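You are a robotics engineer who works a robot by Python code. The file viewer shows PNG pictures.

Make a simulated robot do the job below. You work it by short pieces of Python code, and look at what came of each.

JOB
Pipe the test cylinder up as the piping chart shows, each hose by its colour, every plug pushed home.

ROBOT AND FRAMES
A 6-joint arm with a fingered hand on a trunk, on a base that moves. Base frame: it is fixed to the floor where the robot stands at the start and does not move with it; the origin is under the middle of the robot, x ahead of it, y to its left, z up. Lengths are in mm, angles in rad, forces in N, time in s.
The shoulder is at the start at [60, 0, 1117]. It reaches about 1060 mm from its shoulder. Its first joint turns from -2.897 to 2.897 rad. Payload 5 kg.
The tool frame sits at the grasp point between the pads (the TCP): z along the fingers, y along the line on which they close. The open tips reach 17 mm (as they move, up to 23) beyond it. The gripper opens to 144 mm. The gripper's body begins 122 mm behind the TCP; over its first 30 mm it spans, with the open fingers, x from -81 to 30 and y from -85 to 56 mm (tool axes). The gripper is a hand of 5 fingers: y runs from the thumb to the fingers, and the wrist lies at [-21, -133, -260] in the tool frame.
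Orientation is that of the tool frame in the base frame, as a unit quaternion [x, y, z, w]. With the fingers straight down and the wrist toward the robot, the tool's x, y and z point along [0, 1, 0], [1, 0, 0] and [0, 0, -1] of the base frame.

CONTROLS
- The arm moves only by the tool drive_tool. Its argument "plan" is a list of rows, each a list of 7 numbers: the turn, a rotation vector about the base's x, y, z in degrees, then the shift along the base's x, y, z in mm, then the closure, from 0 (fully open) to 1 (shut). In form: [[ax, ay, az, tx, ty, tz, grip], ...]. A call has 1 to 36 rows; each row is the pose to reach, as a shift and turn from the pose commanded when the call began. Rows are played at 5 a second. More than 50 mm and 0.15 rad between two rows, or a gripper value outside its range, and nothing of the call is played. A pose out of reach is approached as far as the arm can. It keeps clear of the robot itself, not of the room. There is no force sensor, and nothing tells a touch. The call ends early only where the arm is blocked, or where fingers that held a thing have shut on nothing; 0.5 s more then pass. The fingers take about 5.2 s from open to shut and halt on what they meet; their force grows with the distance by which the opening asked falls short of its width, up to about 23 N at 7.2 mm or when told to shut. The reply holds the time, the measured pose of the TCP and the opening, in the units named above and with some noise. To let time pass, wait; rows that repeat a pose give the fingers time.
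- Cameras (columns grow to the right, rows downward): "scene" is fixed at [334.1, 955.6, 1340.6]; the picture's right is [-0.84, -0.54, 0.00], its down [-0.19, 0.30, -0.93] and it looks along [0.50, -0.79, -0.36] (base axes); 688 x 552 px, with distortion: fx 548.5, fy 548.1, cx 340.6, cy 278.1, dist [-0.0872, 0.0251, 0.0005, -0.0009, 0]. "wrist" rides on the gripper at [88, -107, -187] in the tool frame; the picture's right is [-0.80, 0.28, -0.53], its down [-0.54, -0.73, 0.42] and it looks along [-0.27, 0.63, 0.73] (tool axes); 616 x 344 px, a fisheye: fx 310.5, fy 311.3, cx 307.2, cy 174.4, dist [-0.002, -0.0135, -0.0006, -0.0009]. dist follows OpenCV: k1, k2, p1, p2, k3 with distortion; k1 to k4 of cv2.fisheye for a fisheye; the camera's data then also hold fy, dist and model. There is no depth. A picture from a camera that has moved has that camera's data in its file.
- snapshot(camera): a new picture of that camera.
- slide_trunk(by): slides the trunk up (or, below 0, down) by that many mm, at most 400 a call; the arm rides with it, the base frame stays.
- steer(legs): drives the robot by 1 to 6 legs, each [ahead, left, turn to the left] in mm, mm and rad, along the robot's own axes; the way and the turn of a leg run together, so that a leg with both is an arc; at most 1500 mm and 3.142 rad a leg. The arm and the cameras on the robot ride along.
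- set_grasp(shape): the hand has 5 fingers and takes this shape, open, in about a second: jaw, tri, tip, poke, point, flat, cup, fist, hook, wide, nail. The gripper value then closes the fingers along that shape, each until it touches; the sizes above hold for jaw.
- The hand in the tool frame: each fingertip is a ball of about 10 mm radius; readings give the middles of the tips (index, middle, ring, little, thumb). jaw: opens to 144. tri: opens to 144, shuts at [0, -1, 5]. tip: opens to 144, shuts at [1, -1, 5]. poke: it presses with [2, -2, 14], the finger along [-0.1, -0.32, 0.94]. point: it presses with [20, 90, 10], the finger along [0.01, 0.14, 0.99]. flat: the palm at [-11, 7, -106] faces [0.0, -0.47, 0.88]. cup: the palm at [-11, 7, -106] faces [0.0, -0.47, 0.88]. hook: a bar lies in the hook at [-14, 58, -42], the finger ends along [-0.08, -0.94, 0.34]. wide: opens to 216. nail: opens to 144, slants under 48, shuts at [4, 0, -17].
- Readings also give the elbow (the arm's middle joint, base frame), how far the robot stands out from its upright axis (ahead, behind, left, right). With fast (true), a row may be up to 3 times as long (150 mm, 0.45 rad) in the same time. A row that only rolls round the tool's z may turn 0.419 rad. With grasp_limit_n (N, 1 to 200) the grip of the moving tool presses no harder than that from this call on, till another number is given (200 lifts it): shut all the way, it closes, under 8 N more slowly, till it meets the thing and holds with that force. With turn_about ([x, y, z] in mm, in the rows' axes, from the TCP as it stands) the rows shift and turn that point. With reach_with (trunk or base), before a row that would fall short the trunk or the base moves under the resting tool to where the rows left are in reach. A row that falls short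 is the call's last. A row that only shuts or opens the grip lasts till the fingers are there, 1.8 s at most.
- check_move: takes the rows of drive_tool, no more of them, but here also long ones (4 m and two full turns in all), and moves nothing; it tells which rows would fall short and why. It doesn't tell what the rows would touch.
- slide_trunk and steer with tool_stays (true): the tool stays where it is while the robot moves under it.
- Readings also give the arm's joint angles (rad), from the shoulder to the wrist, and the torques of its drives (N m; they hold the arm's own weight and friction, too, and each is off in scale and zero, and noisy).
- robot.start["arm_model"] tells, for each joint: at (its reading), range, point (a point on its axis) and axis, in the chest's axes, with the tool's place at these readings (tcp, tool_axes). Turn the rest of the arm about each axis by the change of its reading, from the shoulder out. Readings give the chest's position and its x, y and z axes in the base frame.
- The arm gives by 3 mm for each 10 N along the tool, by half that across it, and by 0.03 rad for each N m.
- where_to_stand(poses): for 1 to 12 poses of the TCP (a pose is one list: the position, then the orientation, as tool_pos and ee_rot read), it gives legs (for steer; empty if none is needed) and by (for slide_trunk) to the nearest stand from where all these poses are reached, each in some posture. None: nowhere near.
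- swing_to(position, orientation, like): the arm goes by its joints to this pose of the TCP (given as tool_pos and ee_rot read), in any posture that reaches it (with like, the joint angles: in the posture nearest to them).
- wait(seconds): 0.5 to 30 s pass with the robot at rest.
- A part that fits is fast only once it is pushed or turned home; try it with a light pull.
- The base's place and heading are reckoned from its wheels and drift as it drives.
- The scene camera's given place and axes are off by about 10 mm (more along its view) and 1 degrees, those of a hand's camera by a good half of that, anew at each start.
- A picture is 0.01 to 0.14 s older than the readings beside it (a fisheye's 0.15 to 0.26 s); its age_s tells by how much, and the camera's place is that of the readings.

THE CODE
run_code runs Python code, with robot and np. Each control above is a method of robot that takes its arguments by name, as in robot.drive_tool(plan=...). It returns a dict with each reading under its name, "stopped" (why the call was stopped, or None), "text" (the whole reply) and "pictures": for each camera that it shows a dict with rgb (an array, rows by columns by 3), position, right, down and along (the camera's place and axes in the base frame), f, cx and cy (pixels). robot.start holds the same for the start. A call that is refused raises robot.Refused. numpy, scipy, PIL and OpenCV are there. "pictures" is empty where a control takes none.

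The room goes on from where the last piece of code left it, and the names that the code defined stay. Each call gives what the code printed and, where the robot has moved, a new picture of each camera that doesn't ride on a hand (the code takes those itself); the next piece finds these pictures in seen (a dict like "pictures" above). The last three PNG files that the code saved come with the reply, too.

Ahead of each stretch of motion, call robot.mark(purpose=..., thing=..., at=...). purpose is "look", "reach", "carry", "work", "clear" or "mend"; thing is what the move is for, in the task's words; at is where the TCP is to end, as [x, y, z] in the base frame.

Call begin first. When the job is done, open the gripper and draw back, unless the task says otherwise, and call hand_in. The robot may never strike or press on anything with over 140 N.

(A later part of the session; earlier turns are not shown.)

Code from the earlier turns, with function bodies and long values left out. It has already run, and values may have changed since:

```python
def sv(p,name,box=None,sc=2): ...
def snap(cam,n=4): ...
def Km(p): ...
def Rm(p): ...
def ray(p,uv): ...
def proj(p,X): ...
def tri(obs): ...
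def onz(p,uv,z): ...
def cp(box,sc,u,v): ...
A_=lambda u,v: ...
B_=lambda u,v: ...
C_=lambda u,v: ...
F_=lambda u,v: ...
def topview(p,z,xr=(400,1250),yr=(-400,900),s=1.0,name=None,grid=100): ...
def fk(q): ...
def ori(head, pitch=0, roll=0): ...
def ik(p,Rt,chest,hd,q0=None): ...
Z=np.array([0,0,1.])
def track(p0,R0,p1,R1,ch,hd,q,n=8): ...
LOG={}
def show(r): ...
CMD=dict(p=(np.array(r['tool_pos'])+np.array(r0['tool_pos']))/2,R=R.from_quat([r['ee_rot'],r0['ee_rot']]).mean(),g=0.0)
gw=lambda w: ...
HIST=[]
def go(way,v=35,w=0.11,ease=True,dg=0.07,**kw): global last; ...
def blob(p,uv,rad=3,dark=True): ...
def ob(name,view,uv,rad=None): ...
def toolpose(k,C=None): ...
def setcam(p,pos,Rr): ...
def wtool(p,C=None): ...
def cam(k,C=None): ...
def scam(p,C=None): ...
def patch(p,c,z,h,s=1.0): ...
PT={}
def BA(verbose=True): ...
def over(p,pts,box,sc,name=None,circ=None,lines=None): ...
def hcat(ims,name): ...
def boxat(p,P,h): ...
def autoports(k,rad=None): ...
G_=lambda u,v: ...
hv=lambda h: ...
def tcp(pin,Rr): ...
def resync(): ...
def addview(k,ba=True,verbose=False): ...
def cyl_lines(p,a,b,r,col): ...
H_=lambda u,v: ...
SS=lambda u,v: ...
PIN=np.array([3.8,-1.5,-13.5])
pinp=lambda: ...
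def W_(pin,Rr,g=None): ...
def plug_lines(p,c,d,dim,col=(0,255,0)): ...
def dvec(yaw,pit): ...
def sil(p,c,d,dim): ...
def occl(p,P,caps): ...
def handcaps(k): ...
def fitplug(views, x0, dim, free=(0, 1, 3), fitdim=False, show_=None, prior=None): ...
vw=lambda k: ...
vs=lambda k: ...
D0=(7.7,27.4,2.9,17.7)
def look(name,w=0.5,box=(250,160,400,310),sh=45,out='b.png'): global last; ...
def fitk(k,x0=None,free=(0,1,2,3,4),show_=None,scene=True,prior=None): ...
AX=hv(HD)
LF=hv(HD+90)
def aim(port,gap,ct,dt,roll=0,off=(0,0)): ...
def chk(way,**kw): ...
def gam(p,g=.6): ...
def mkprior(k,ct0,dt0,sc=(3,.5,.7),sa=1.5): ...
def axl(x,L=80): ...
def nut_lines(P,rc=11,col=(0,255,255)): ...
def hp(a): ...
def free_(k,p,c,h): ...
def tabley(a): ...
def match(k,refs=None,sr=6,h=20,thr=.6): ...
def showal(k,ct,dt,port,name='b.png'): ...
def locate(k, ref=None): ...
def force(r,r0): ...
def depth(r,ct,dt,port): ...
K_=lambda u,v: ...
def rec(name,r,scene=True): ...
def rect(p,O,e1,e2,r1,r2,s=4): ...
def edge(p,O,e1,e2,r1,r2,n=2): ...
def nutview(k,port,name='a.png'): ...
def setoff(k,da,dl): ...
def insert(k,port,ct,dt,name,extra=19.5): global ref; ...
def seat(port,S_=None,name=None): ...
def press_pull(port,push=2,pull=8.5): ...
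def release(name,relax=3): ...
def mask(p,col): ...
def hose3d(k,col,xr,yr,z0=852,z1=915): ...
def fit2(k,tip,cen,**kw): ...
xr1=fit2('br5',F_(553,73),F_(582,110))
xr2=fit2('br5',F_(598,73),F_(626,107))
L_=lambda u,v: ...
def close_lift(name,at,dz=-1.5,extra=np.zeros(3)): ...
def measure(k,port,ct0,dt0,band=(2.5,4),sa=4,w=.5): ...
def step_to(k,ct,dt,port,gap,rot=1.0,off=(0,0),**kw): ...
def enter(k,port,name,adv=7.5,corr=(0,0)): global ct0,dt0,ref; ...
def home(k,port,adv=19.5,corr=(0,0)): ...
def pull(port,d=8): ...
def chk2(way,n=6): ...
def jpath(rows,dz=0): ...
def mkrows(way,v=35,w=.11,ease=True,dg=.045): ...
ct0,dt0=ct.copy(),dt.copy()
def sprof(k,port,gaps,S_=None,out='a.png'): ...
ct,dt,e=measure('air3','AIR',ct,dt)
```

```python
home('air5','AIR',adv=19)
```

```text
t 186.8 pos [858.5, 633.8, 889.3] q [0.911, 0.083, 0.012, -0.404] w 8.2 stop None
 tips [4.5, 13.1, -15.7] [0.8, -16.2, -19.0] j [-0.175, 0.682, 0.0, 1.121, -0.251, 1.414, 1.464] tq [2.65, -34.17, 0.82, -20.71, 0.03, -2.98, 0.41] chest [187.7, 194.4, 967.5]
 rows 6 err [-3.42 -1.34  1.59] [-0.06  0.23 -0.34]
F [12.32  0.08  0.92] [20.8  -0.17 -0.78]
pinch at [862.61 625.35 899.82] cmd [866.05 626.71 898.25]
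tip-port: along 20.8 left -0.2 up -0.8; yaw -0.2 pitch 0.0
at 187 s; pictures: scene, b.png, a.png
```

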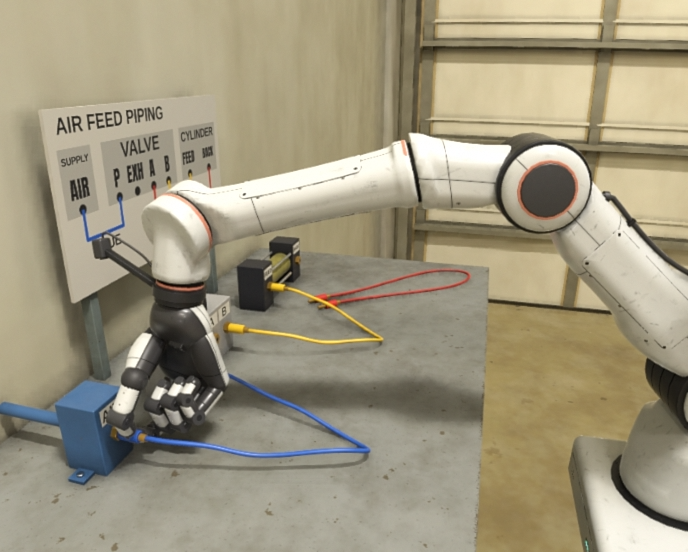

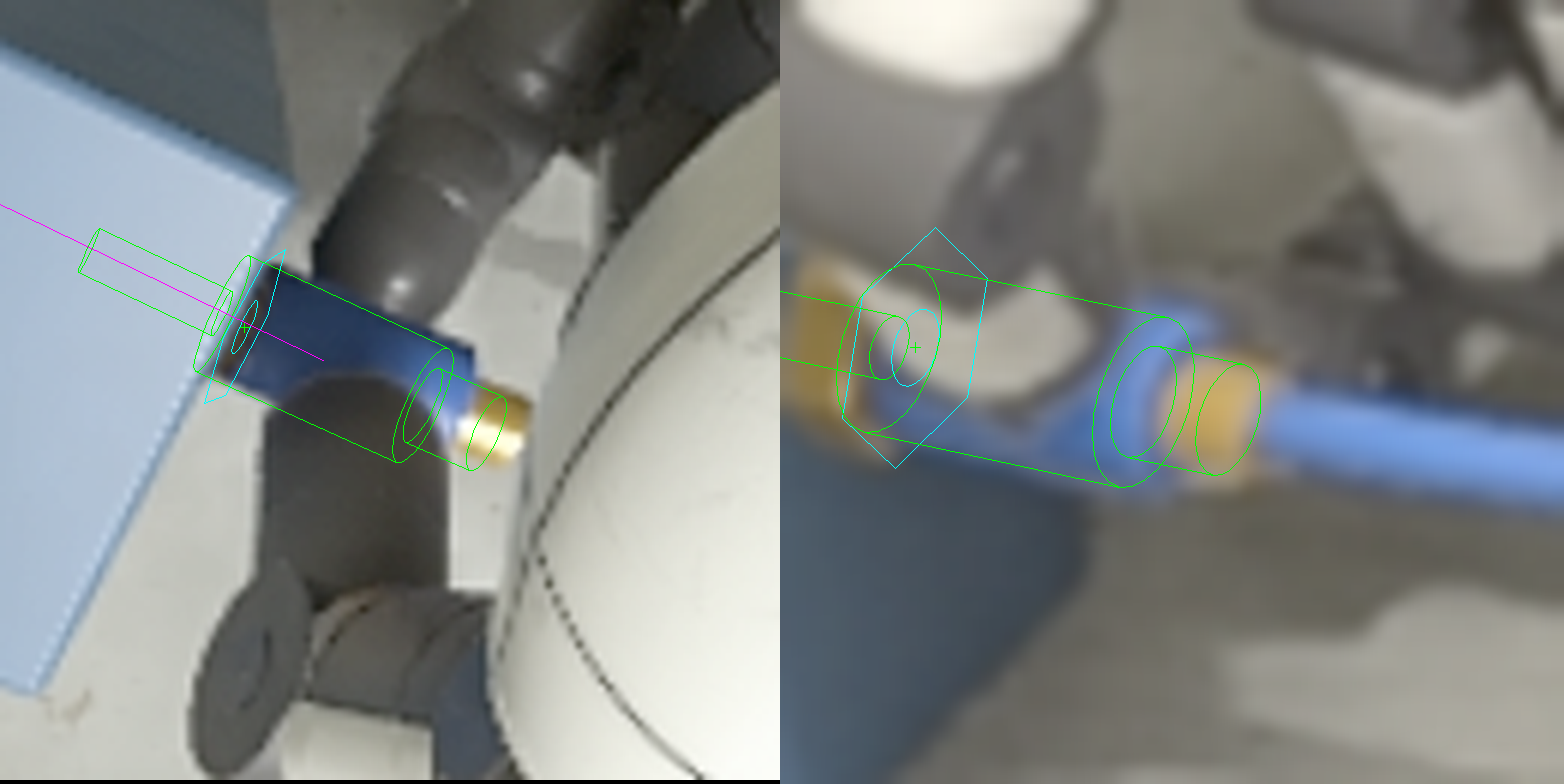

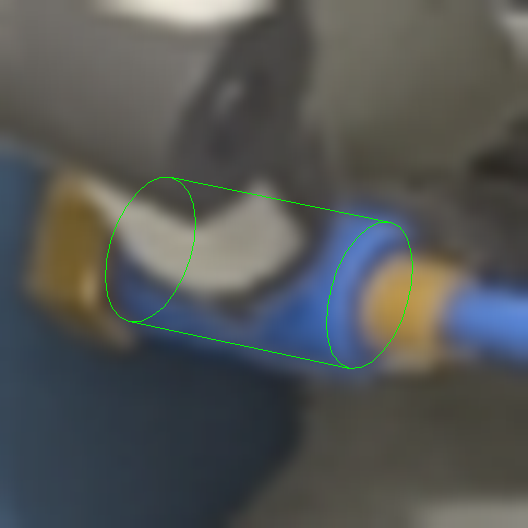

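```python
pull('AIR',10)
```

```text
t 187.8 pos [856.1, 633.9, 887.3] q [0.91, 0.086, 0.014, -0.404] w 8.1 stop None
 tips [5.1, 12.8, -15.6] [3.5, -16.8, -19.1] j [-0.176, 0.663, 0.0, 1.15, -0.246, 1.395, 1.463] tq [-2.51, -32.69, 0.52, -12.24, 0.2, 1.92, -0.35] chest [190.0, 195.8, 967.1]
 rows 3 err [ 3.73  1.72 -0.41] [ 0.   -0.12 -0.11]
F [-10.85  -0.78  -1.56] [18.51  0.78 -2.55]
at 188 s; pictures: scene, a.png
```

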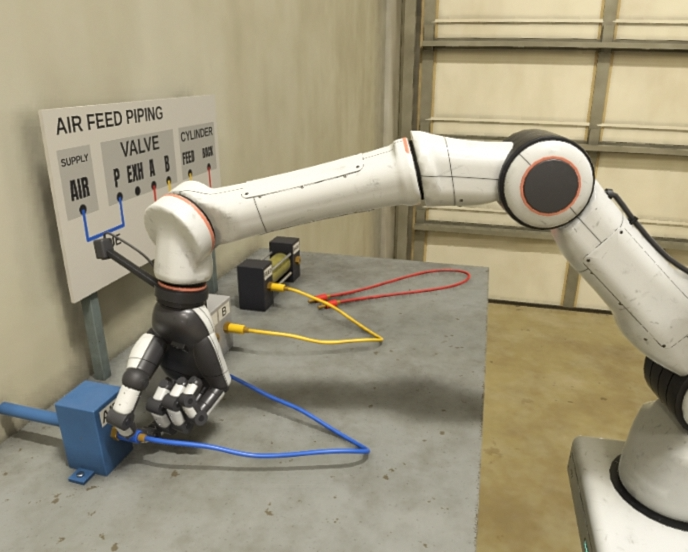

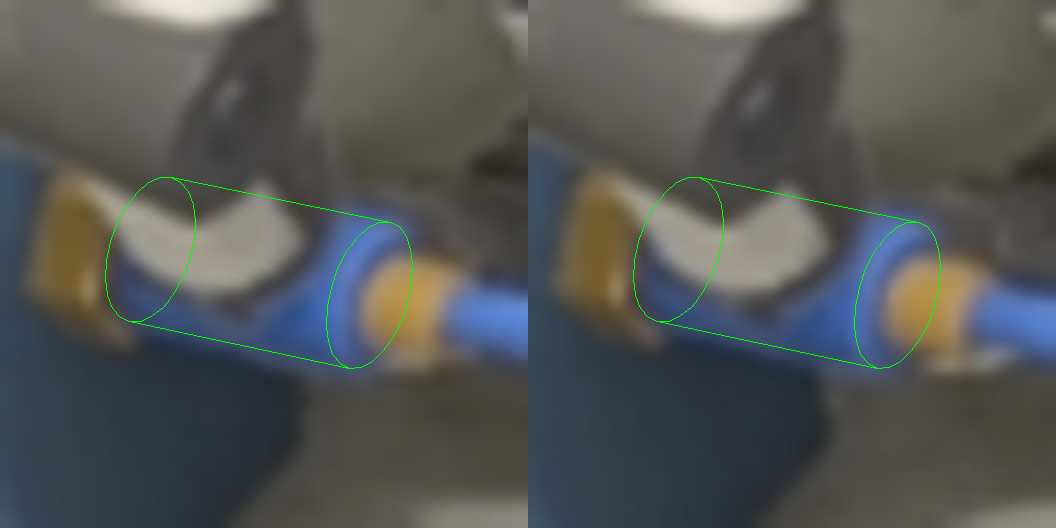

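```python
for i,(c_,r_) in enumerate(HIST):
    pn=c_['p']+c_['R'].apply(PIN); d=c_['R'].apply([1,0,0]); y=c_['R'].apply([0,1,0])
    if pn[2]<875: print(i,pn,round(np.degrees(np.arctan2(d[1],d[0])),1),round(np.degrees(np.arcsin(d[2]))),round(np.degrees(np.arcsin(y[2]))),r_['grip_width'],round(r_['tool_pos'][2]-c_['p'][2],1))
print(xr1,xr2)
h=xr1[3]; Rg=ori(h-3,10,-3); pin=xr1[:3]-4*hv(h)
chk2([W_(pin+[0,0,45],Rg),W_(pin+35*hv(h+90),ori(h+11,10,-3)),(*aim('A',10,ct0,dt0,-13),None),(*aim('A',-22,ct0,dt0,-13),None),W_(xr2[:3],Rg),(*aim('BACK',-22,ct0,dt0,0),None),(*aim('BACK',-22,ct0,dt0,20),None),(*aim('BACK',-22,ct0,dt0,35),None)])
```

```text
7 [726.63 177.35 861.2 ] 77.0 0 0 24.5 4.6
8 [720.79 178.7  861.2 ] 77.0 0 0 24.2 5.9
9 [694.7 181.4 861.2] 86.0 0 0 25.1 1.2
10 [697.11 181.24 858.62] 86.0 0 3 24.5 -0.0
11 [697.11 181.24 858.62] 86.0 0 3 10.5 -0.1
13 [596. 160. 860.] 128.0 0 3 9.8 1.6
14 [596.  160.  858.7] 128.0 0 3 9.7 2.5
15 [596.  160.  858.7] 128.0 0 3 25.3 0.6
17 [672.71 144.01 858.7 ] 120.0 0 3 25.1 0.8
18 [670.91 144.12 856.7 ] 120.0 0 3 25.0 1.0
19 [670.91 144.12 856.7 ] 120.0 0 3 10.6 0.9
20 [670.91 144.12 870.7 ] 120.0 0 3 7.8 1.6
30 [608.98  91.03 857.7 ] 134.0 0 5 24.5 0.1
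31 [608.98  91.03 857.7 ] 134.0 0 5 10.8 -0.2
32 [608.98  91.03 871.7 ] 134.0 0 5 8.7 0.4
47 [767.5  76.  856.5] 85.0 0 3 20.1 1.3
48 [767.5  76.  856.5] 85.0 0 3 0.0 1.7
49 [759.  -5. 870.] 84.0 0 0 0.0 1.8
50 [755. -44. 860.] 96.0 0 3 0.0 0.8
51 [755. -44. 860.] 96.0 0 3 26.0 0.5
52 [755. -44. 860.] 96.0 0 3 26.0 0.5
53 [768.85  87.45 857.2 ] 80.3 10 3 26.0 1.6
54 [768.85  87.45 856.5 ] 80.3 10 3 11.1 0.1
55 [768.85  87.45 856.5 ] 80.3 10 3 9.8 0.1
56 [768.85  87.45 872.5 ] 80.3 10 3 7.9 0.9
61 [856.46 438.94 872.  ] 17.1 8 1 7.2 2.2
62 [856.46 438.94 856.5 ] 17.5 10 3 8.2 3.5
63 [856.46 438.94 856.5 ] 17.5 10 3 24.3 3.6
64 [856.46 438.94 856.5 ] 17.5 10 3 24.3 3.7
65 [839.85 427.29 856.5 ] 48.5 10 3 25.2 2.2
66 [838.89 426.14 854.5 ] 48.5 10 3 15.5 2.7
67 [838.89 426.14 854.5 ] 48.5 10 3 11.7 2.5
68 [838.89 426.14 870.5 ] 48.5 10 3 9.7 1.1
78 [596.  217.  864.5] 12.0 0 3 22.8 1.5
79 [596.  217.  864.5] 12.0 0 3 0.0 1.3
81 [630. 305. 869.] -74.0 0 -17 0.0 2.1
82 [630. 305. 865.] -74.0 0 -17 16.9 2.9
83 [630. 305. 865.] -74.0 0 -17 25.9 2.9
86 [574.13 504.6  856.6 ] 119.8 10 3 26.4 1.6
87 [574.5  504.01 855.6 ] 119.8 10 3 16.4 2.3
88 [574.5  504.01 855.6 ] 119.8 10 3 11.5 2.0
89 [574.5  504.01 871.6 ] 119.8 10 3 8.6 1.0
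[930.79  56.62 858.2   66.85   0.     7.7   27.4    2.9   17.7 ] [967.4   40.93 858.23  67.5    0.     7.7   27.4    2.9   17.7 ]
[ 0.61  0.37 -0.    1.67 -0.03  0.45  0.04] 0.0 0.45
[ 0.67  0.37 -0.    1.78  0.56  0.44 -0.75] 0.0 0.42
[-0.18  0.62 -0.    1.36 -1.4   1.61  1.67] 0.0 0.26
[-0.17  0.72 -0.    1.2  -1.41  1.65  1.6 ] 0.0 1.62
[ 0.61  0.52  0.    1.56 -0.    0.4   0.04] 0.0 0.4
[ 0.53  1.16  0.    0.34 -0.94  1.45  0.82] 0.0 0.47
[ 0.63  1.21 -0.    0.21 -0.68  1.64  0.6 ] 37.3 1.54
[ 0.7   1.22 -0.    0.21 -0.5   1.75  0.52] 67.6 1.66
at 188 s; pictures: none, as the robot has not moved
```

```python
w1=release('blue plug in port AIR',relax=4)
pu=lambda u,l,z:u*AX+l*LF+z*Z
print([ (k,(PT[k]@AX).round(),(PT[k]@LF).round()) for k in ('AIR','P','A','B','FEED','BACK')],xr1[:3]@AX,xr1[:3]@LF)
way=[w1,W_(pu(960,290,960),ori(22,10,38)),W_(pu(905,60,985),ori(42,10,18)),W_(pin+[-5,15,95],ori(h-6,10,0)),W_(pin+[0,0,45],Rg,gw(26))]
rows,_=mkrows(way,32,.1,True,.07); t=robot.check_move(plan=rows)['text']; print(len(rows),t); assert t.startswith('every')
robot.mark(purpose='reach',thing='first plug of the red hose',at=[float(v) for v in tcp(pin,Rg).round()])
go(way,v=32,w=.1)
look('r1',out=None); sv(LOG['r1']['W'],'b.png',None,2.5)
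x=fitplug([vw('r1'),vs('r1')],xr1[:5],D0,free=(0,1,2,3),show_='a.png')
x2=fitplug([vw('r1'),vs('r1')],xr2[:5],D0,free=(0,1,3))
_=seat('AIR',LOG['r1']['S'],'c.png')
```

```text
t 188.5 pos [855.4, 633.7, 886.9] q [0.911, 0.086, 0.013, -0.404] w 11.5 stop None
 tips [3.5, 15.1, -16.0] [3.1, -20.6, -18.0] j [-0.175, 0.667, 0.0, 1.145, -0.246, 1.398, 1.463] tq [-0.46, -32.95, 1.39, -15.7, 0.22, -0.22, -0.06] chest [188.2, 194.5, 967.5]
 rows 1 err [-0.79  0.34 -0.81] [-0.06 -0.01 -0.08]
t 189.2 pos [855.3, 632.9, 887.7] q [0.911, 0.086, 0.013, -0.404] w 26.5 stop None
 tips [3.4, 24.5, -16.3] [2.9, -25.1, -17.7] j [-0.176, 0.667, 0.0, 1.148, -0.246, 1.395, 1.464] tq [0.2, -34.09, 1.19, -16.98, 0.19, -0.24, 0.01] chest [188.5, 194.6, 967.5]
 rows 1 err [-0.89 -0.46 -0.01] [-0.06 -0.01 -0.08]
[('AIR', np.float64(1022.0), np.float64(344.0)), ('P', np.float64(1023.0), np.float64(166.0)), ('A', np.float64(1024.0), np.float64(70.0)), ('B', np.float64(1024.0), np.float64(22.0)), ('FEED', np.float64(1025.0), np.float64(-186.0)), ('BACK', np.float64(1025.0), np.float64(-365.0))] 905.9036645443643 -221.1584168690135
24 every row is in reach
fingertips at the last pose, as now bent (base frame): [[951.0, 41.0, 908.0], [911.0, 34.0, 956.0], [895.0, 14.0, 964.0], [888.0, -3.0, 969.0], [907.0, 62.0, 907.0]]
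t 195.1 pos [930.8, 52.0, 890.2] q [0.844, 0.529, 0.087, -0.025] w 26.4 stop None
 tips [3.0, 24.2, -15.1] [2.9, -25.1, -17.7] j [0.607, 0.365, 0.0, 1.667, -0.042, 0.459, 0.045] tq [0.33, -29.23, 0.95, -17.26, -0.06, -2.11, 0.02] chest [188.4, 193.4, 968.0]
 rows 24 err [0.2  1.3  0.86] [0.05 0.13 0.05]
t 195.6 pos [930.8, 52.0, 890.1] q [0.844, 0.529, 0.087, -0.025] w 26.4 stop None
 tips [3.0, 24.2, -15.1] [2.9, -25.1, -17.7] j [0.607, 0.365, 0.0, 1.667, -0.042, 0.459, 0.045] tq [0.59, -28.1, 1.16, -17.63, 0.12, -2.02, 0.09] chest [188.4, 193.3, 968.0]
pinch at [929.46  54.24 903.96] cmd [929.22  52.94 903.2 ]
fit [930.72  56.77 858.22  66.41   0.     7.7   27.4    2.9   17.7 ] n [35, 37] rms 0.33
fit [967.64  41.28 858.23  66.26   0.     7.7   27.4    2.9   17.7 ] n [43, 27] rms 0.39
at 196 s; pictures: scene, b.png, a.png, c.png
```

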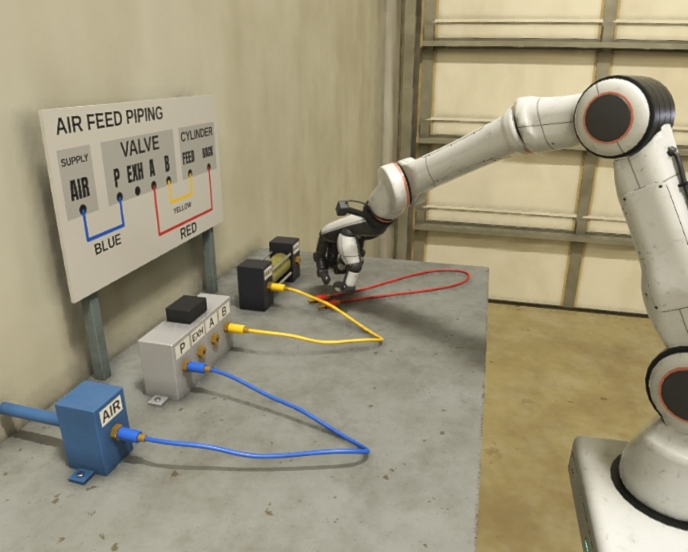

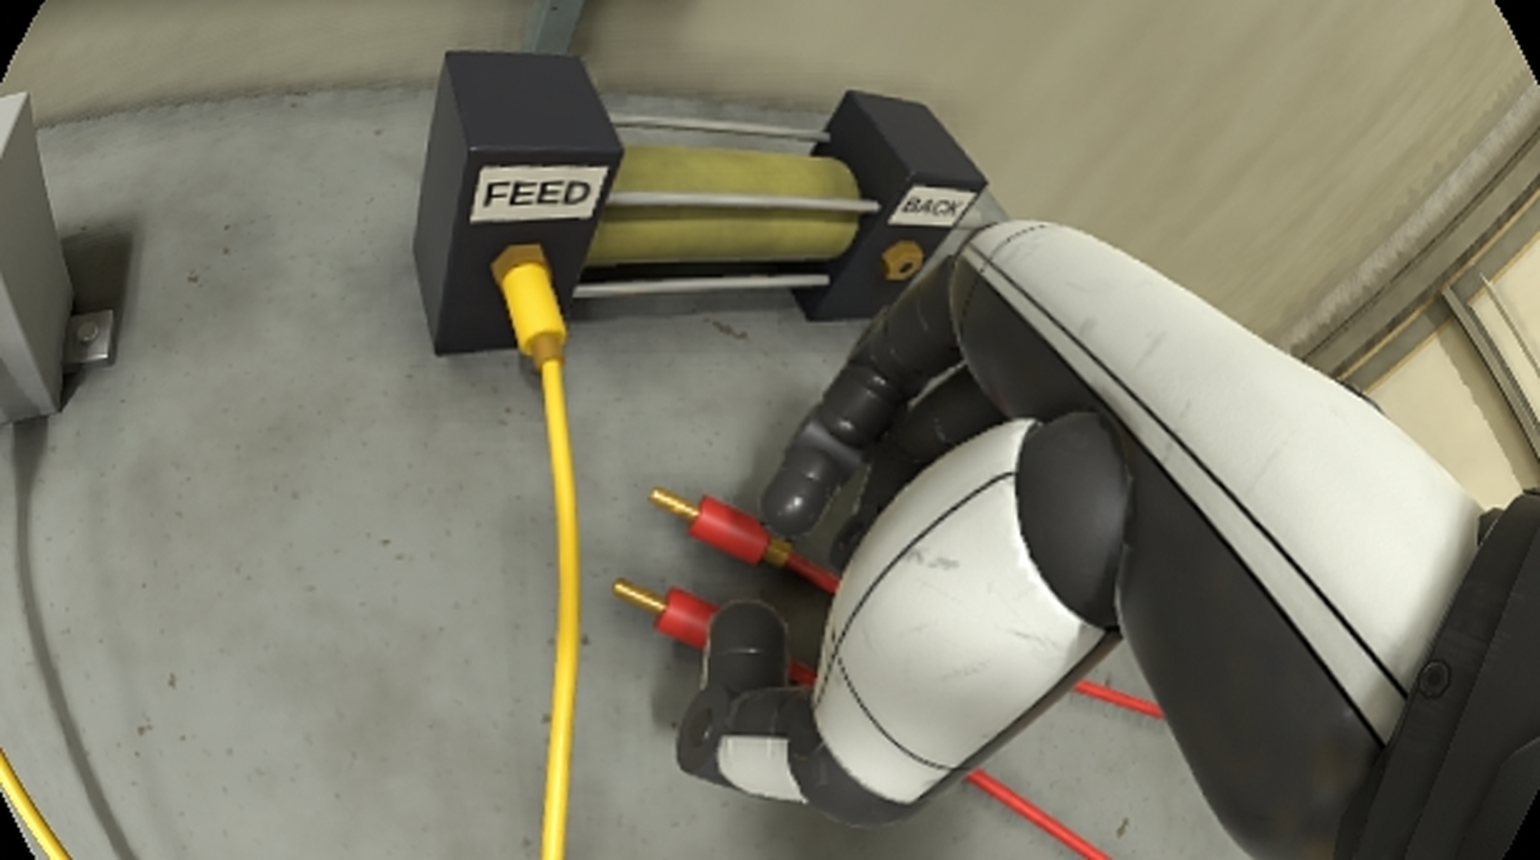

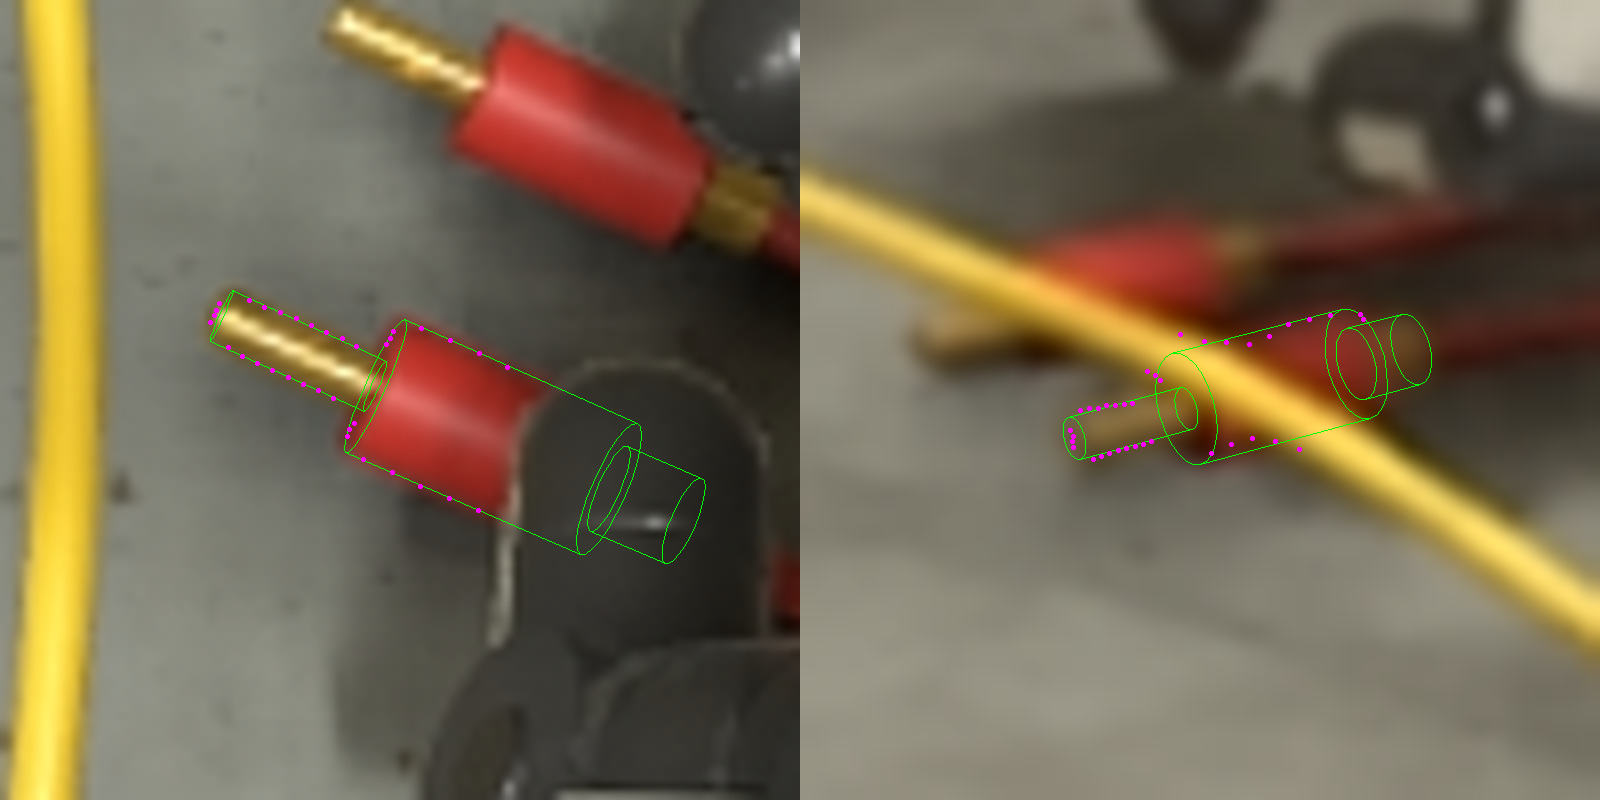

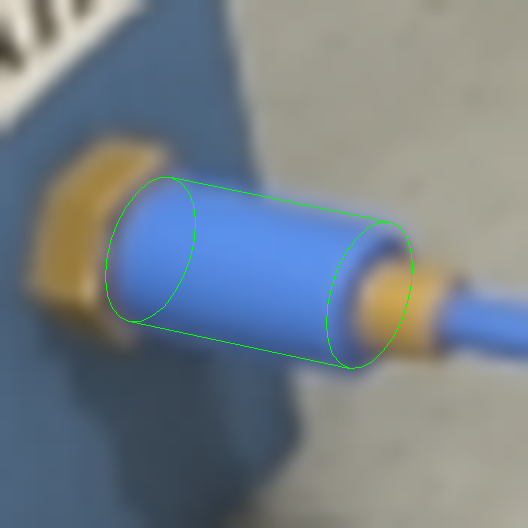

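```python
c=cam('r1')
for uv,z in [((553,380),899),((566,500),895),((569,600),890),((566,700),885),((560,780),880),((552,855),875)]:
    print(onz(c,(np.array(uv)+.5)/2.5-.5,z),onz(c,(np.array(uv)+.5)/2.5-.5,z-15))
for uv in [(975,778),(1100,855),(1080,687),(1160,712)]: print('red',onz(c,(np.array(uv)+.5)/2.5-.5,853.5))
```

```text
[993.13 114.72 899.  ] [1004.97  111.94  884.  ]
[953.24 109.65 895.  ] [961.76 106.54 880.  ]
[924.21 108.43 890.  ] [930.34 105.3  875.  ]
[896.65 109.54 885.  ] [900.62 106.57 870.  ]
[875.22 111.63 880.  ] [877.55 108.88 865.  ]
[854.89 114.58 875.  ] [855.75 112.1  860.  ]
red [867.76 -48.12 853.5 ]
red [ 822.79 -107.02  853.5 ]
red [ 899.3  -120.68  853.5 ]
red [ 880.17 -174.72  853.5 ]
at 196 s; pictures: none, as the robot has not moved
```

```python
h=x[3]; pin=x[:3]-3*hv(h); pin[2]=865.5
pin2=pin+39*hv(h+96); pin2[2]=862
go([W_(pin+[0,0,6]+2*hv(h+90),ori(h-3,10,-3)),W_(pin+5*hv(h+90),ori(h-3,10,-3)),W_(pin+27*hv(h+95),ori(h+3,10,-3)),W_(pin2,ori(h+6,10,-3))],v=8)
look('r2')
x,_,_=fitk('r2',free=(0,1,3),x0=[*pin2[:2],858.2,h+9,0],scene=False); x2=fitplug([vw('r2')],x2[:5],D0,free=(0,1,3)); print((x2[:3]-x[:3])@hv(x[3]-90))
```

```text
t 198.1 pos [893.7, 63.8, 847.7] q [0.803, 0.589, 0.085, -0.027] w 26.7 stop None
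 tips [3.7, 24.3, -15.9] [2.9, -25.1, -17.7] j [0.644, 0.332, 0.0, 1.829, 0.403, 0.356, -0.473] tq [0.37, -26.59, 0.75, -17.57, 0.39, -1.49, 0.15] chest [188.2, 193.3, 968.0]
 rows 11 err [-0.35 -0.   -0.44] [-0.35 -0.16 -0.18]
t 198.6 pos [893.8, 63.6, 847.4] q [0.804, 0.588, 0.084, -0.029] w 26.7 stop None
 tips [3.7, 24.3, -15.9] [2.9, -25.1, -17.7] j [0.646, 0.333, 0.0, 1.826, 0.4, 0.36, -0.469] tq [0.6, -27.05, 0.36, -17.35, 0.42, -1.5, 0.08] chest [188.3, 193.3, 968.0]
pinch at [892.12  65.67 861.25] cmd [892.34  65.81 862.  ]
fit [901.36  69.36 858.2   77.58   0.     7.7   27.4    2.9   17.7 ] n [42] rms 0.43
 in tool [ 9.47  5.98 -9.03] dir deg [-5.47  9.42] tip [40.3   2.99 -3.89]
fit [966.93  40.35 858.23  66.64   0.     7.7   27.4    2.9   17.7 ] n [34] rms 0.26
70.27338618679208
at 199 s; pictures: scene, b.png
```

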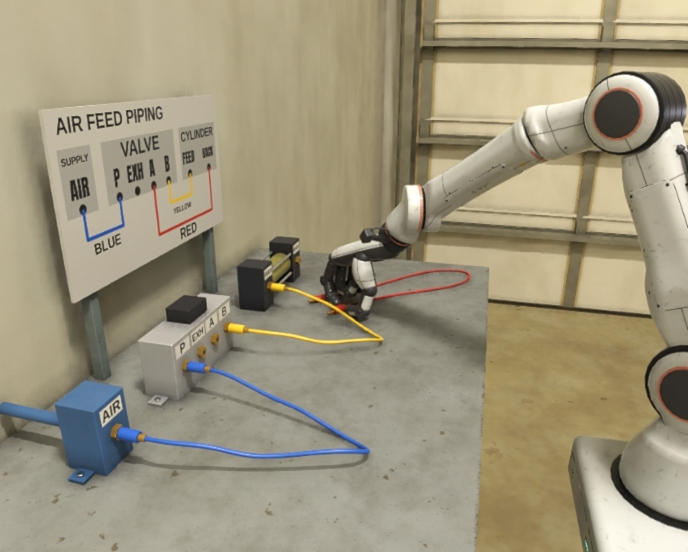

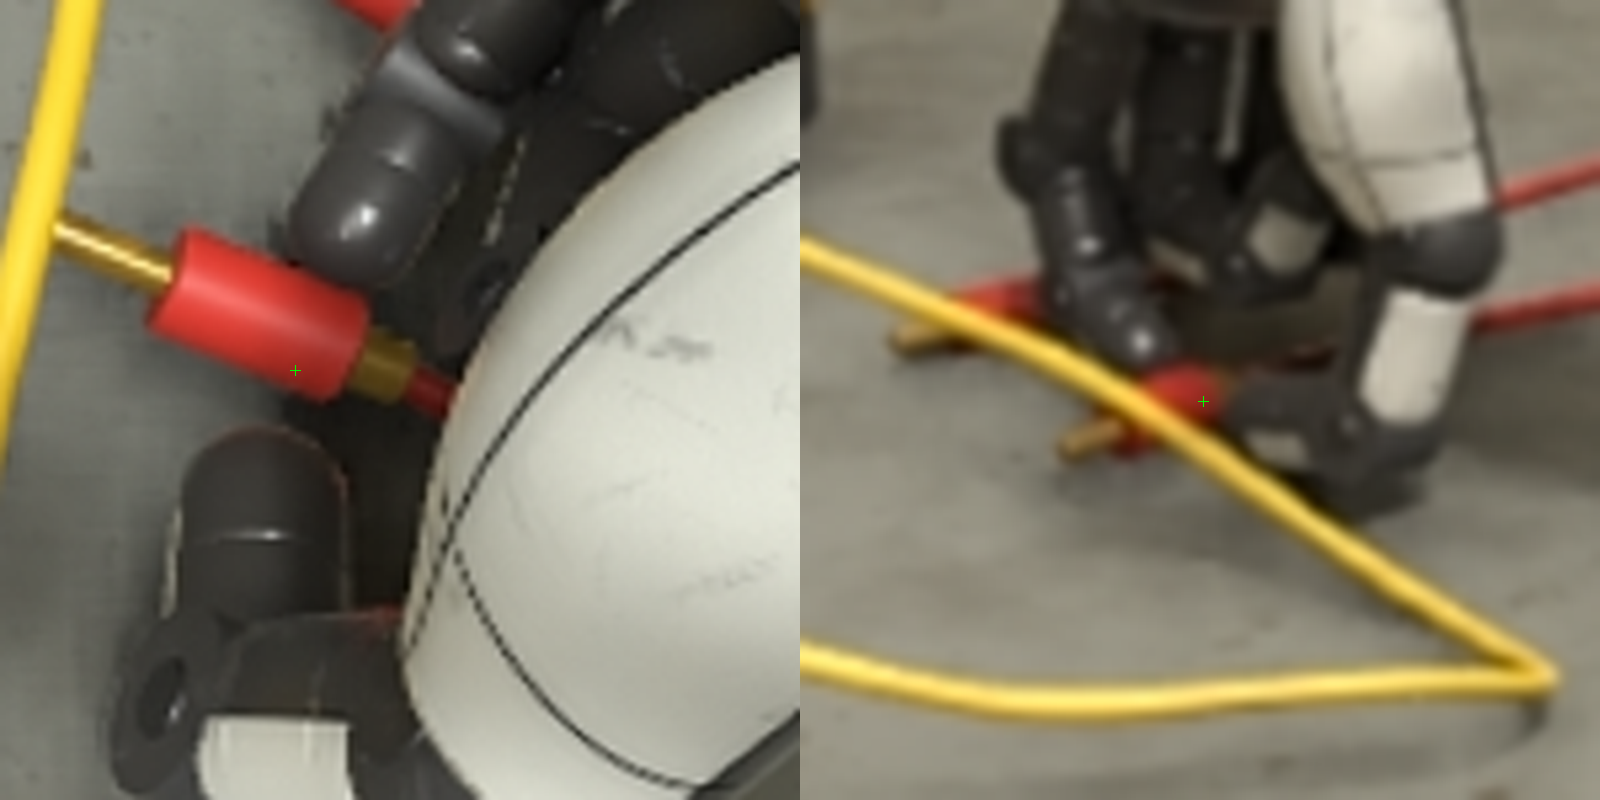

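```python
h=x[3]; pin=x[:3]-3.0*hv(h)+1.5*hv(h+90); pin[2]=856.6; Rg=ori(h-3,10,-3)
go([W_(pin,Rg)],v=5)
look('r3')
x,_,_=fitk('r3',free=(0,1,3),x0=x[:5],scene=False)
```

```text
t 199.5 pos [901.1, 65.9, 844.5] q [0.792, 0.604, 0.085, -0.031] w 26.9 stop None
 tips [2.6, 22.4, -15.9] [3.2, -24.4, -18.3] j [0.653, 0.36, 0.0, 1.798, 0.482, 0.386, -0.595] tq [0.36, -26.98, 1.38, -15.9, 0.51, -1.32, 0.06] chest [188.2, 193.3, 968.1]
 rows 2 err [0.08 1.09 1.76] [-0.09 -0.05 -0.19]
t 200.0 pos [900.8, 66.1, 844.8] q [0.792, 0.604, 0.085, -0.031] w 25.5 stop None
 tips [3.1, 22.7, -14.8] [3.2, -24.4, -18.3] j [0.653, 0.36, 0.0, 1.798, 0.478, 0.387, -0.592] tq [0.47, -25.87, 1.02, -15.13, 0.32, -1.46, 0.06] chest [188.1, 193.4, 968.1]
pinch at [899.02  68.05 858.65] cmd [899.25  66.75 856.6 ]
fit [901.95  71.32 858.2   78.15   0.     7.7   27.4    2.9   17.7 ] n [38] rms 0.35
 in tool [  7.58   0.42 -12.27] dir deg [-3.75  9.77] tip [38.45 -1.63 -6.94]
at 200 s; pictures: scene, b.png
```

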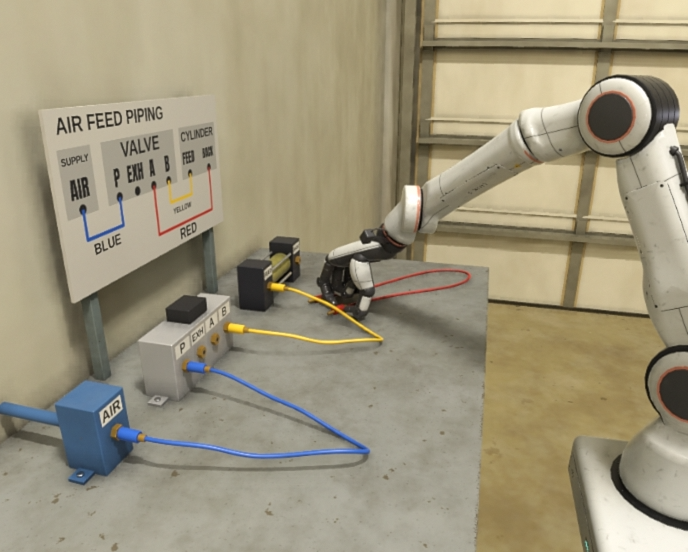

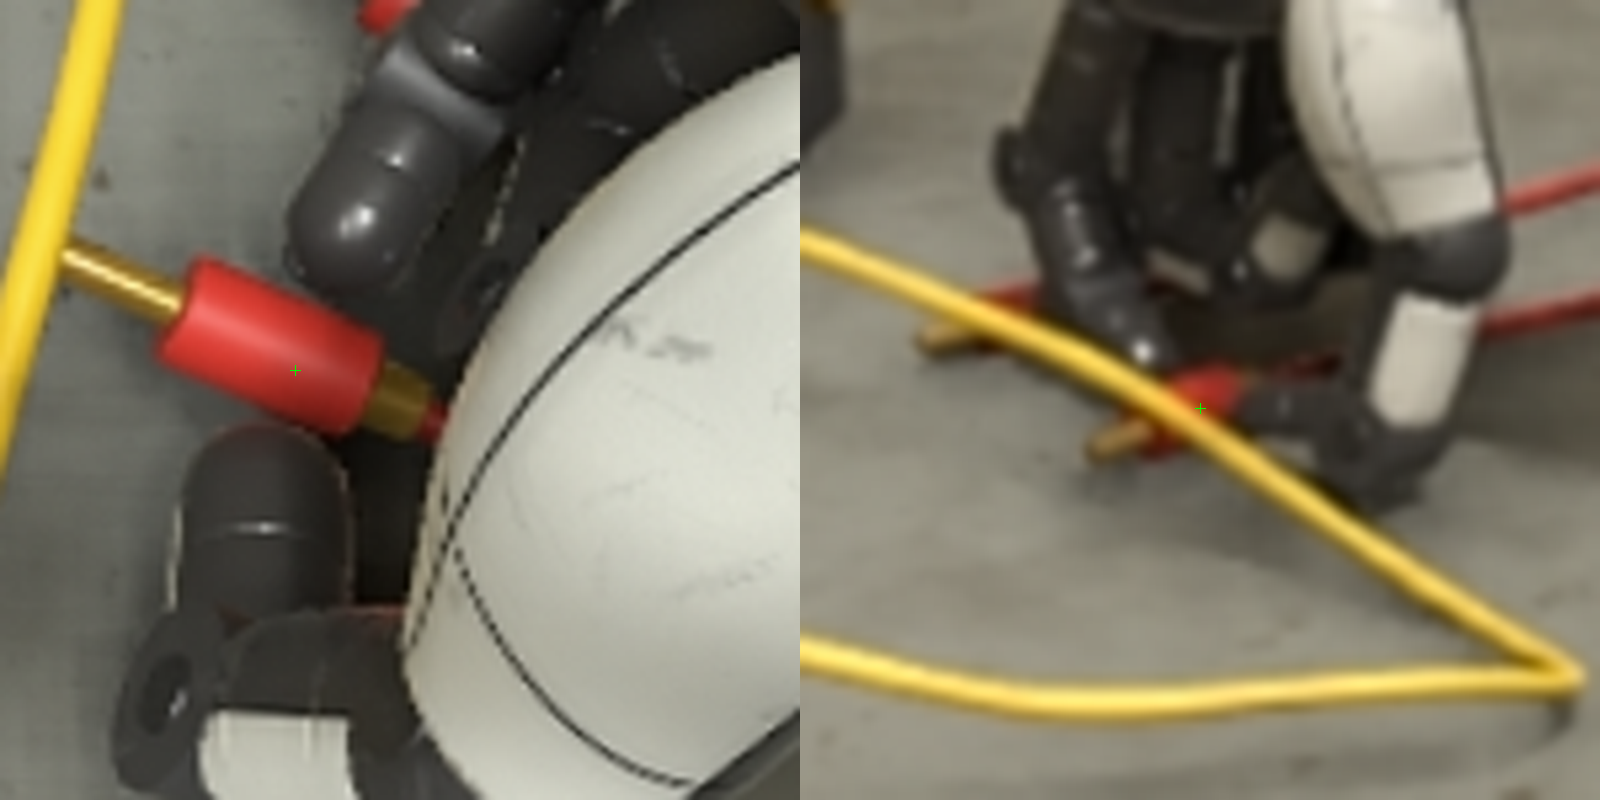

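```python
ct0=np.array([7.3,-2.3,-13]); dt0=np.array([.984,-.054,.17]); dt0/=np.linalg.norm(dt0)
close_lift('first plug of the red hose, to valve port A',aim('A',3,ct0,dt0,-13)[0],dz=-1.2)
look('r4')
def x0of(k,ct0,dt0):
    p,Rt=toolpose(k); d=Rt.apply(dt0); return [*(p+Rt.apply(ct0)),np.degrees(np.arctan2(d[1],d[0])),np.degrees(np.arcsin(d[2]))]
x,ct,dt=fitk('r4',x0=x0of('r4',ct0,dt0),show_='a.png',prior=mkprior('r4',ct0,dt0,sa=4))
```

```text
t 200.7 pos [900.9, 66.1, 844.1] q [0.792, 0.604, 0.085, -0.03] w 16.4 stop None
 tips [3.7, 15.9, -16.6] [3.4, -20.0, -17.0] j [0.653, 0.361, 0.0, 1.798, 0.478, 0.386, -0.592] tq [0.16, -25.02, 0.49, -16.14, 0.61, -1.5, -0.05] chest [187.9, 193.3, 968.1]
 rows 1 err [-0.12  1.29  2.56] [-0.19 -0.12 -0.2 ]
t 201.4 pos [900.8, 65.6, 844.3] q [0.792, 0.604, 0.085, -0.031] w 11.6 stop None
 tips [5.7, 13.8, -16.2] [4.0, -17.9, -19.0] j [0.653, 0.361, 0.0, 1.798, 0.483, 0.384, -0.597] tq [0.46, -26.31, 1.03, -15.76, 0.5, -1.23, 0.15] chest [188.1, 193.3, 968.0]
 rows 1 err [-0.22  0.79  2.76] [-0.09 -0.05 -0.19]
t 202.3 pos [900.9, 64.8, 857.7] q [0.791, 0.605, 0.086, -0.03] w 8.6 stop None
 tips [4.0, 13.1, -15.8] [2.9, -17.8, -18.6] j [0.651, 0.342, 0.0, 1.785, 0.429, 0.414, -0.552] tq [0.41, -26.85, 0.5, -17.87, 0.66, -1.39, 0.07] chest [188.3, 193.3, 968.0]
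 rows 2 err [-0.12 -0.01  0.16] [-0.12 -0.22 -0.04]
t 202.8 pos [901.0, 64.7, 857.7] q [0.791, 0.605, 0.086, -0.03] w 8.6 stop None
 tips [4.0, 13.1, -15.8] [2.9, -17.8, -18.6] j [0.653, 0.342, 0.0, 1.785, 0.429, 0.415, -0.553] tq [0.04, -27.18, 0.47, -17.6, 0.64, -1.51, 0.06] chest [188.3, 193.3, 968.0]
pinch at [899.18  66.66 871.55] cmd [899.25  66.75 871.4 ]
fit [898.86  71.35 871.61  82.81   4.91   7.7   27.4    2.9   17.7 ] n [33, 22] rms 0.55
 in tool [  8.19  -3.06 -12.88] dir deg [-7.99  4.51] tip [ 39.19  -7.42 -10.42]
at 203 s; pictures: scene, b.png, a.png
```

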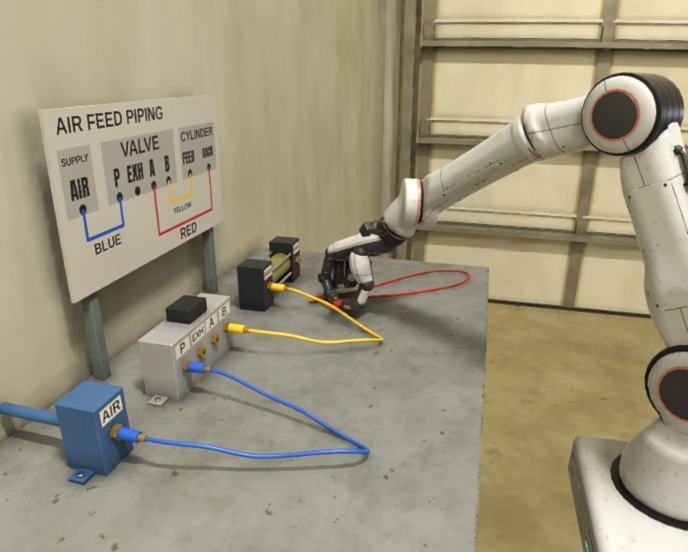

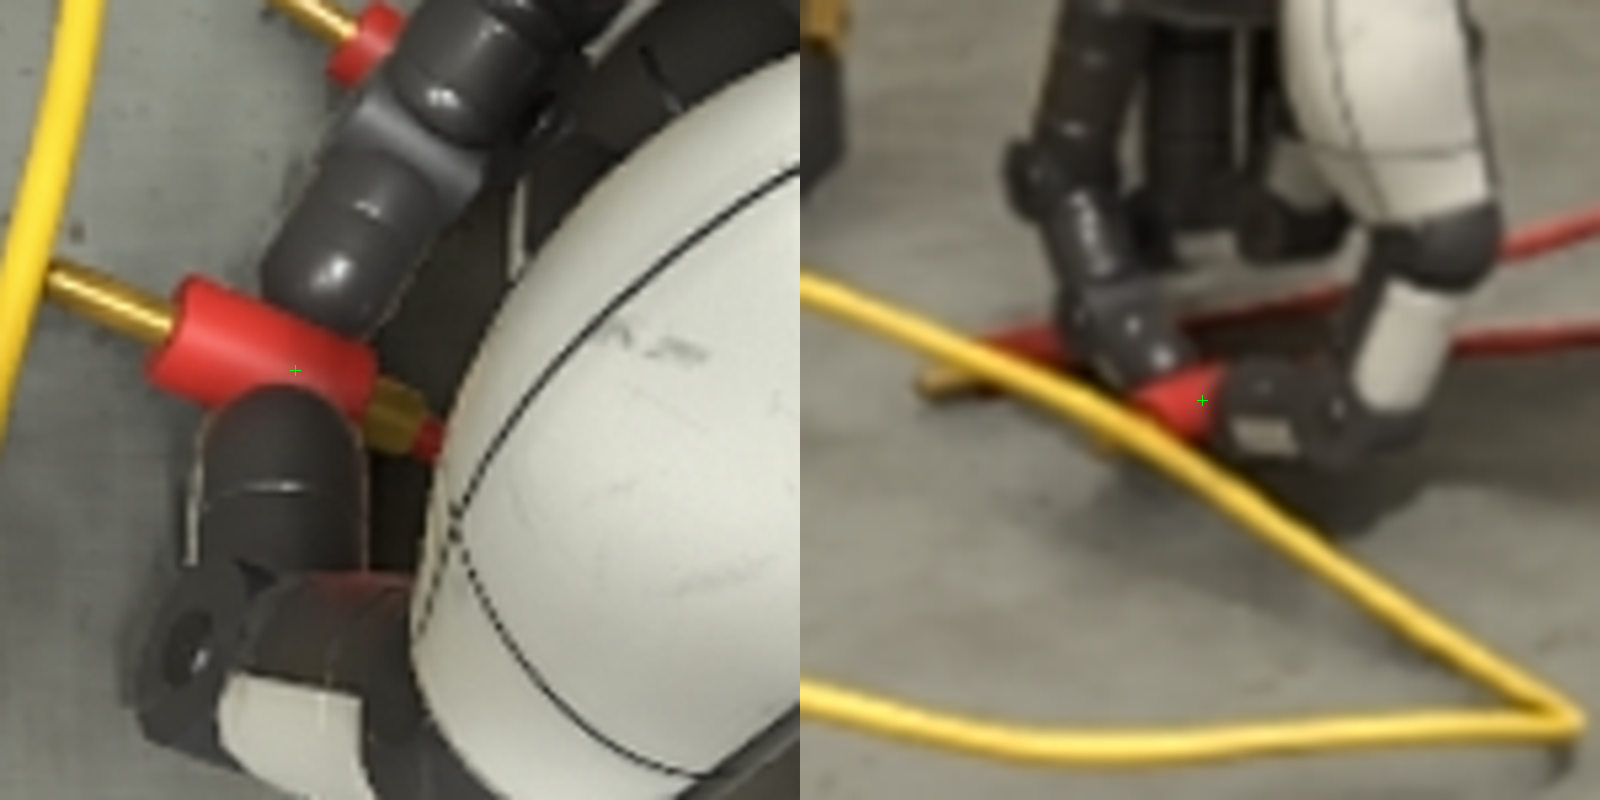

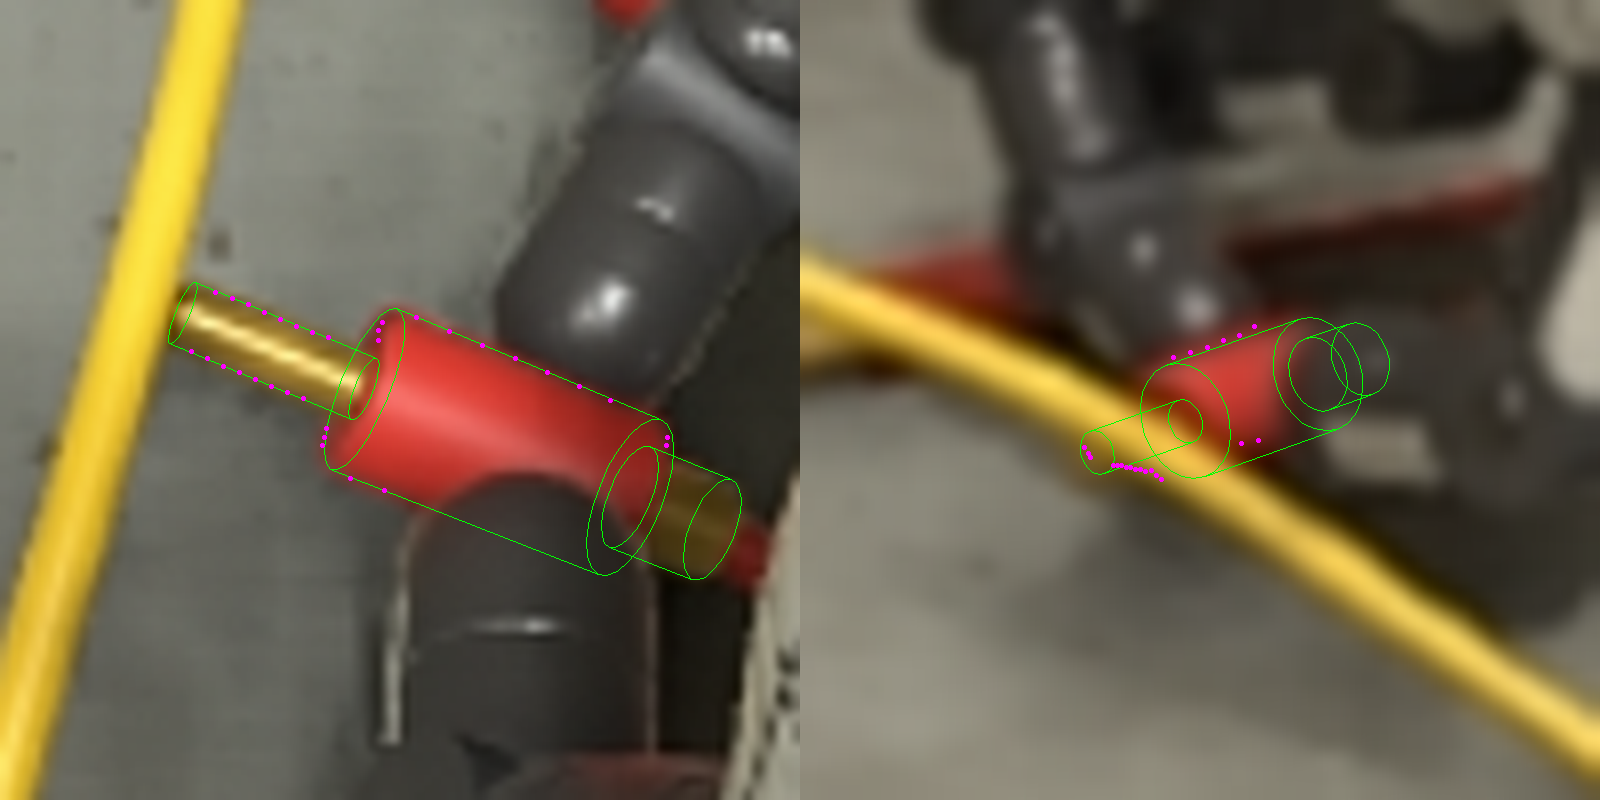

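```python
p0=pinp()
way=[W_(p0+[-3,-8,22],Rg),W_(p0+[-8,0,60],Rg),W_([878,150,950],ori(78,10,0)),W_([868,290,950],ori(76,10,0))]
rows,_=mkrows(way,20,.08,True,.07); t=robot.check_move(plan=rows)['text']; print(len(rows),t); assert t.startswith('every')
go(way,v=20,w=.08)
look('r5',out=None); sv(LOG['r5']['W'],'b.png',None,2.5)
x,ct,dt=fitk('r5',x0=x0of('r5',ct0,dt0),show_='a.png')
```

```text
17 every row is in reach
fingertips at the last pose, as now bent (base frame): [[882.0, 287.0, 953.0], [859.0, 264.0, 1017.0], [849.0, 240.0, 1022.0], [844.0, 223.0, 1026.0], [851.0, 293.0, 955.0]]
t 206.6 pos [868.3, 289.9, 938.4] q [0.784, 0.615, 0.071, -0.054] w 7.3 stop None
 tips [4.3, 13.1, -14.9] [4.5, -18.0, -17.9] j [0.227, 0.129, 0.0, 1.84, -0.281, 0.592, 0.332] tq [0.39, -23.36, 0.97, -18.36, -0.03, -2.05, 0.17] chest [188.1, 193.9, 968.0]
 rows 17 err [-0.82  1.62  2.35] [ 0.19 -0.2   0.21]
t 207.2 pos [868.2, 290.4, 938.5] q [0.784, 0.614, 0.071, -0.055] w 7.2 stop None
 tips [4.3, 13.1, -14.9] [4.5, -18.0, -17.9] j [0.229, 0.129, 0.0, 1.841, -0.276, 0.59, 0.328] tq [-0.04, -22.95, 0.7, -18.37, -0.07, -2.05, 0.1] chest [188.1, 193.9, 968.0]
pinch at [867.05 292.04 952.46] cmd [868. 290. 950.]
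fit [867.38 296.9  950.89  76.69  -0.46   7.7   27.4    2.9   17.7 ] n [33, 32] rms 0.42
 in tool [  8.23  -2.34 -11.09] dir deg [-0.56 10.78] tip [39.08 -2.65 -5.22]
at 207 s; pictures: scene, b.png, a.png
```

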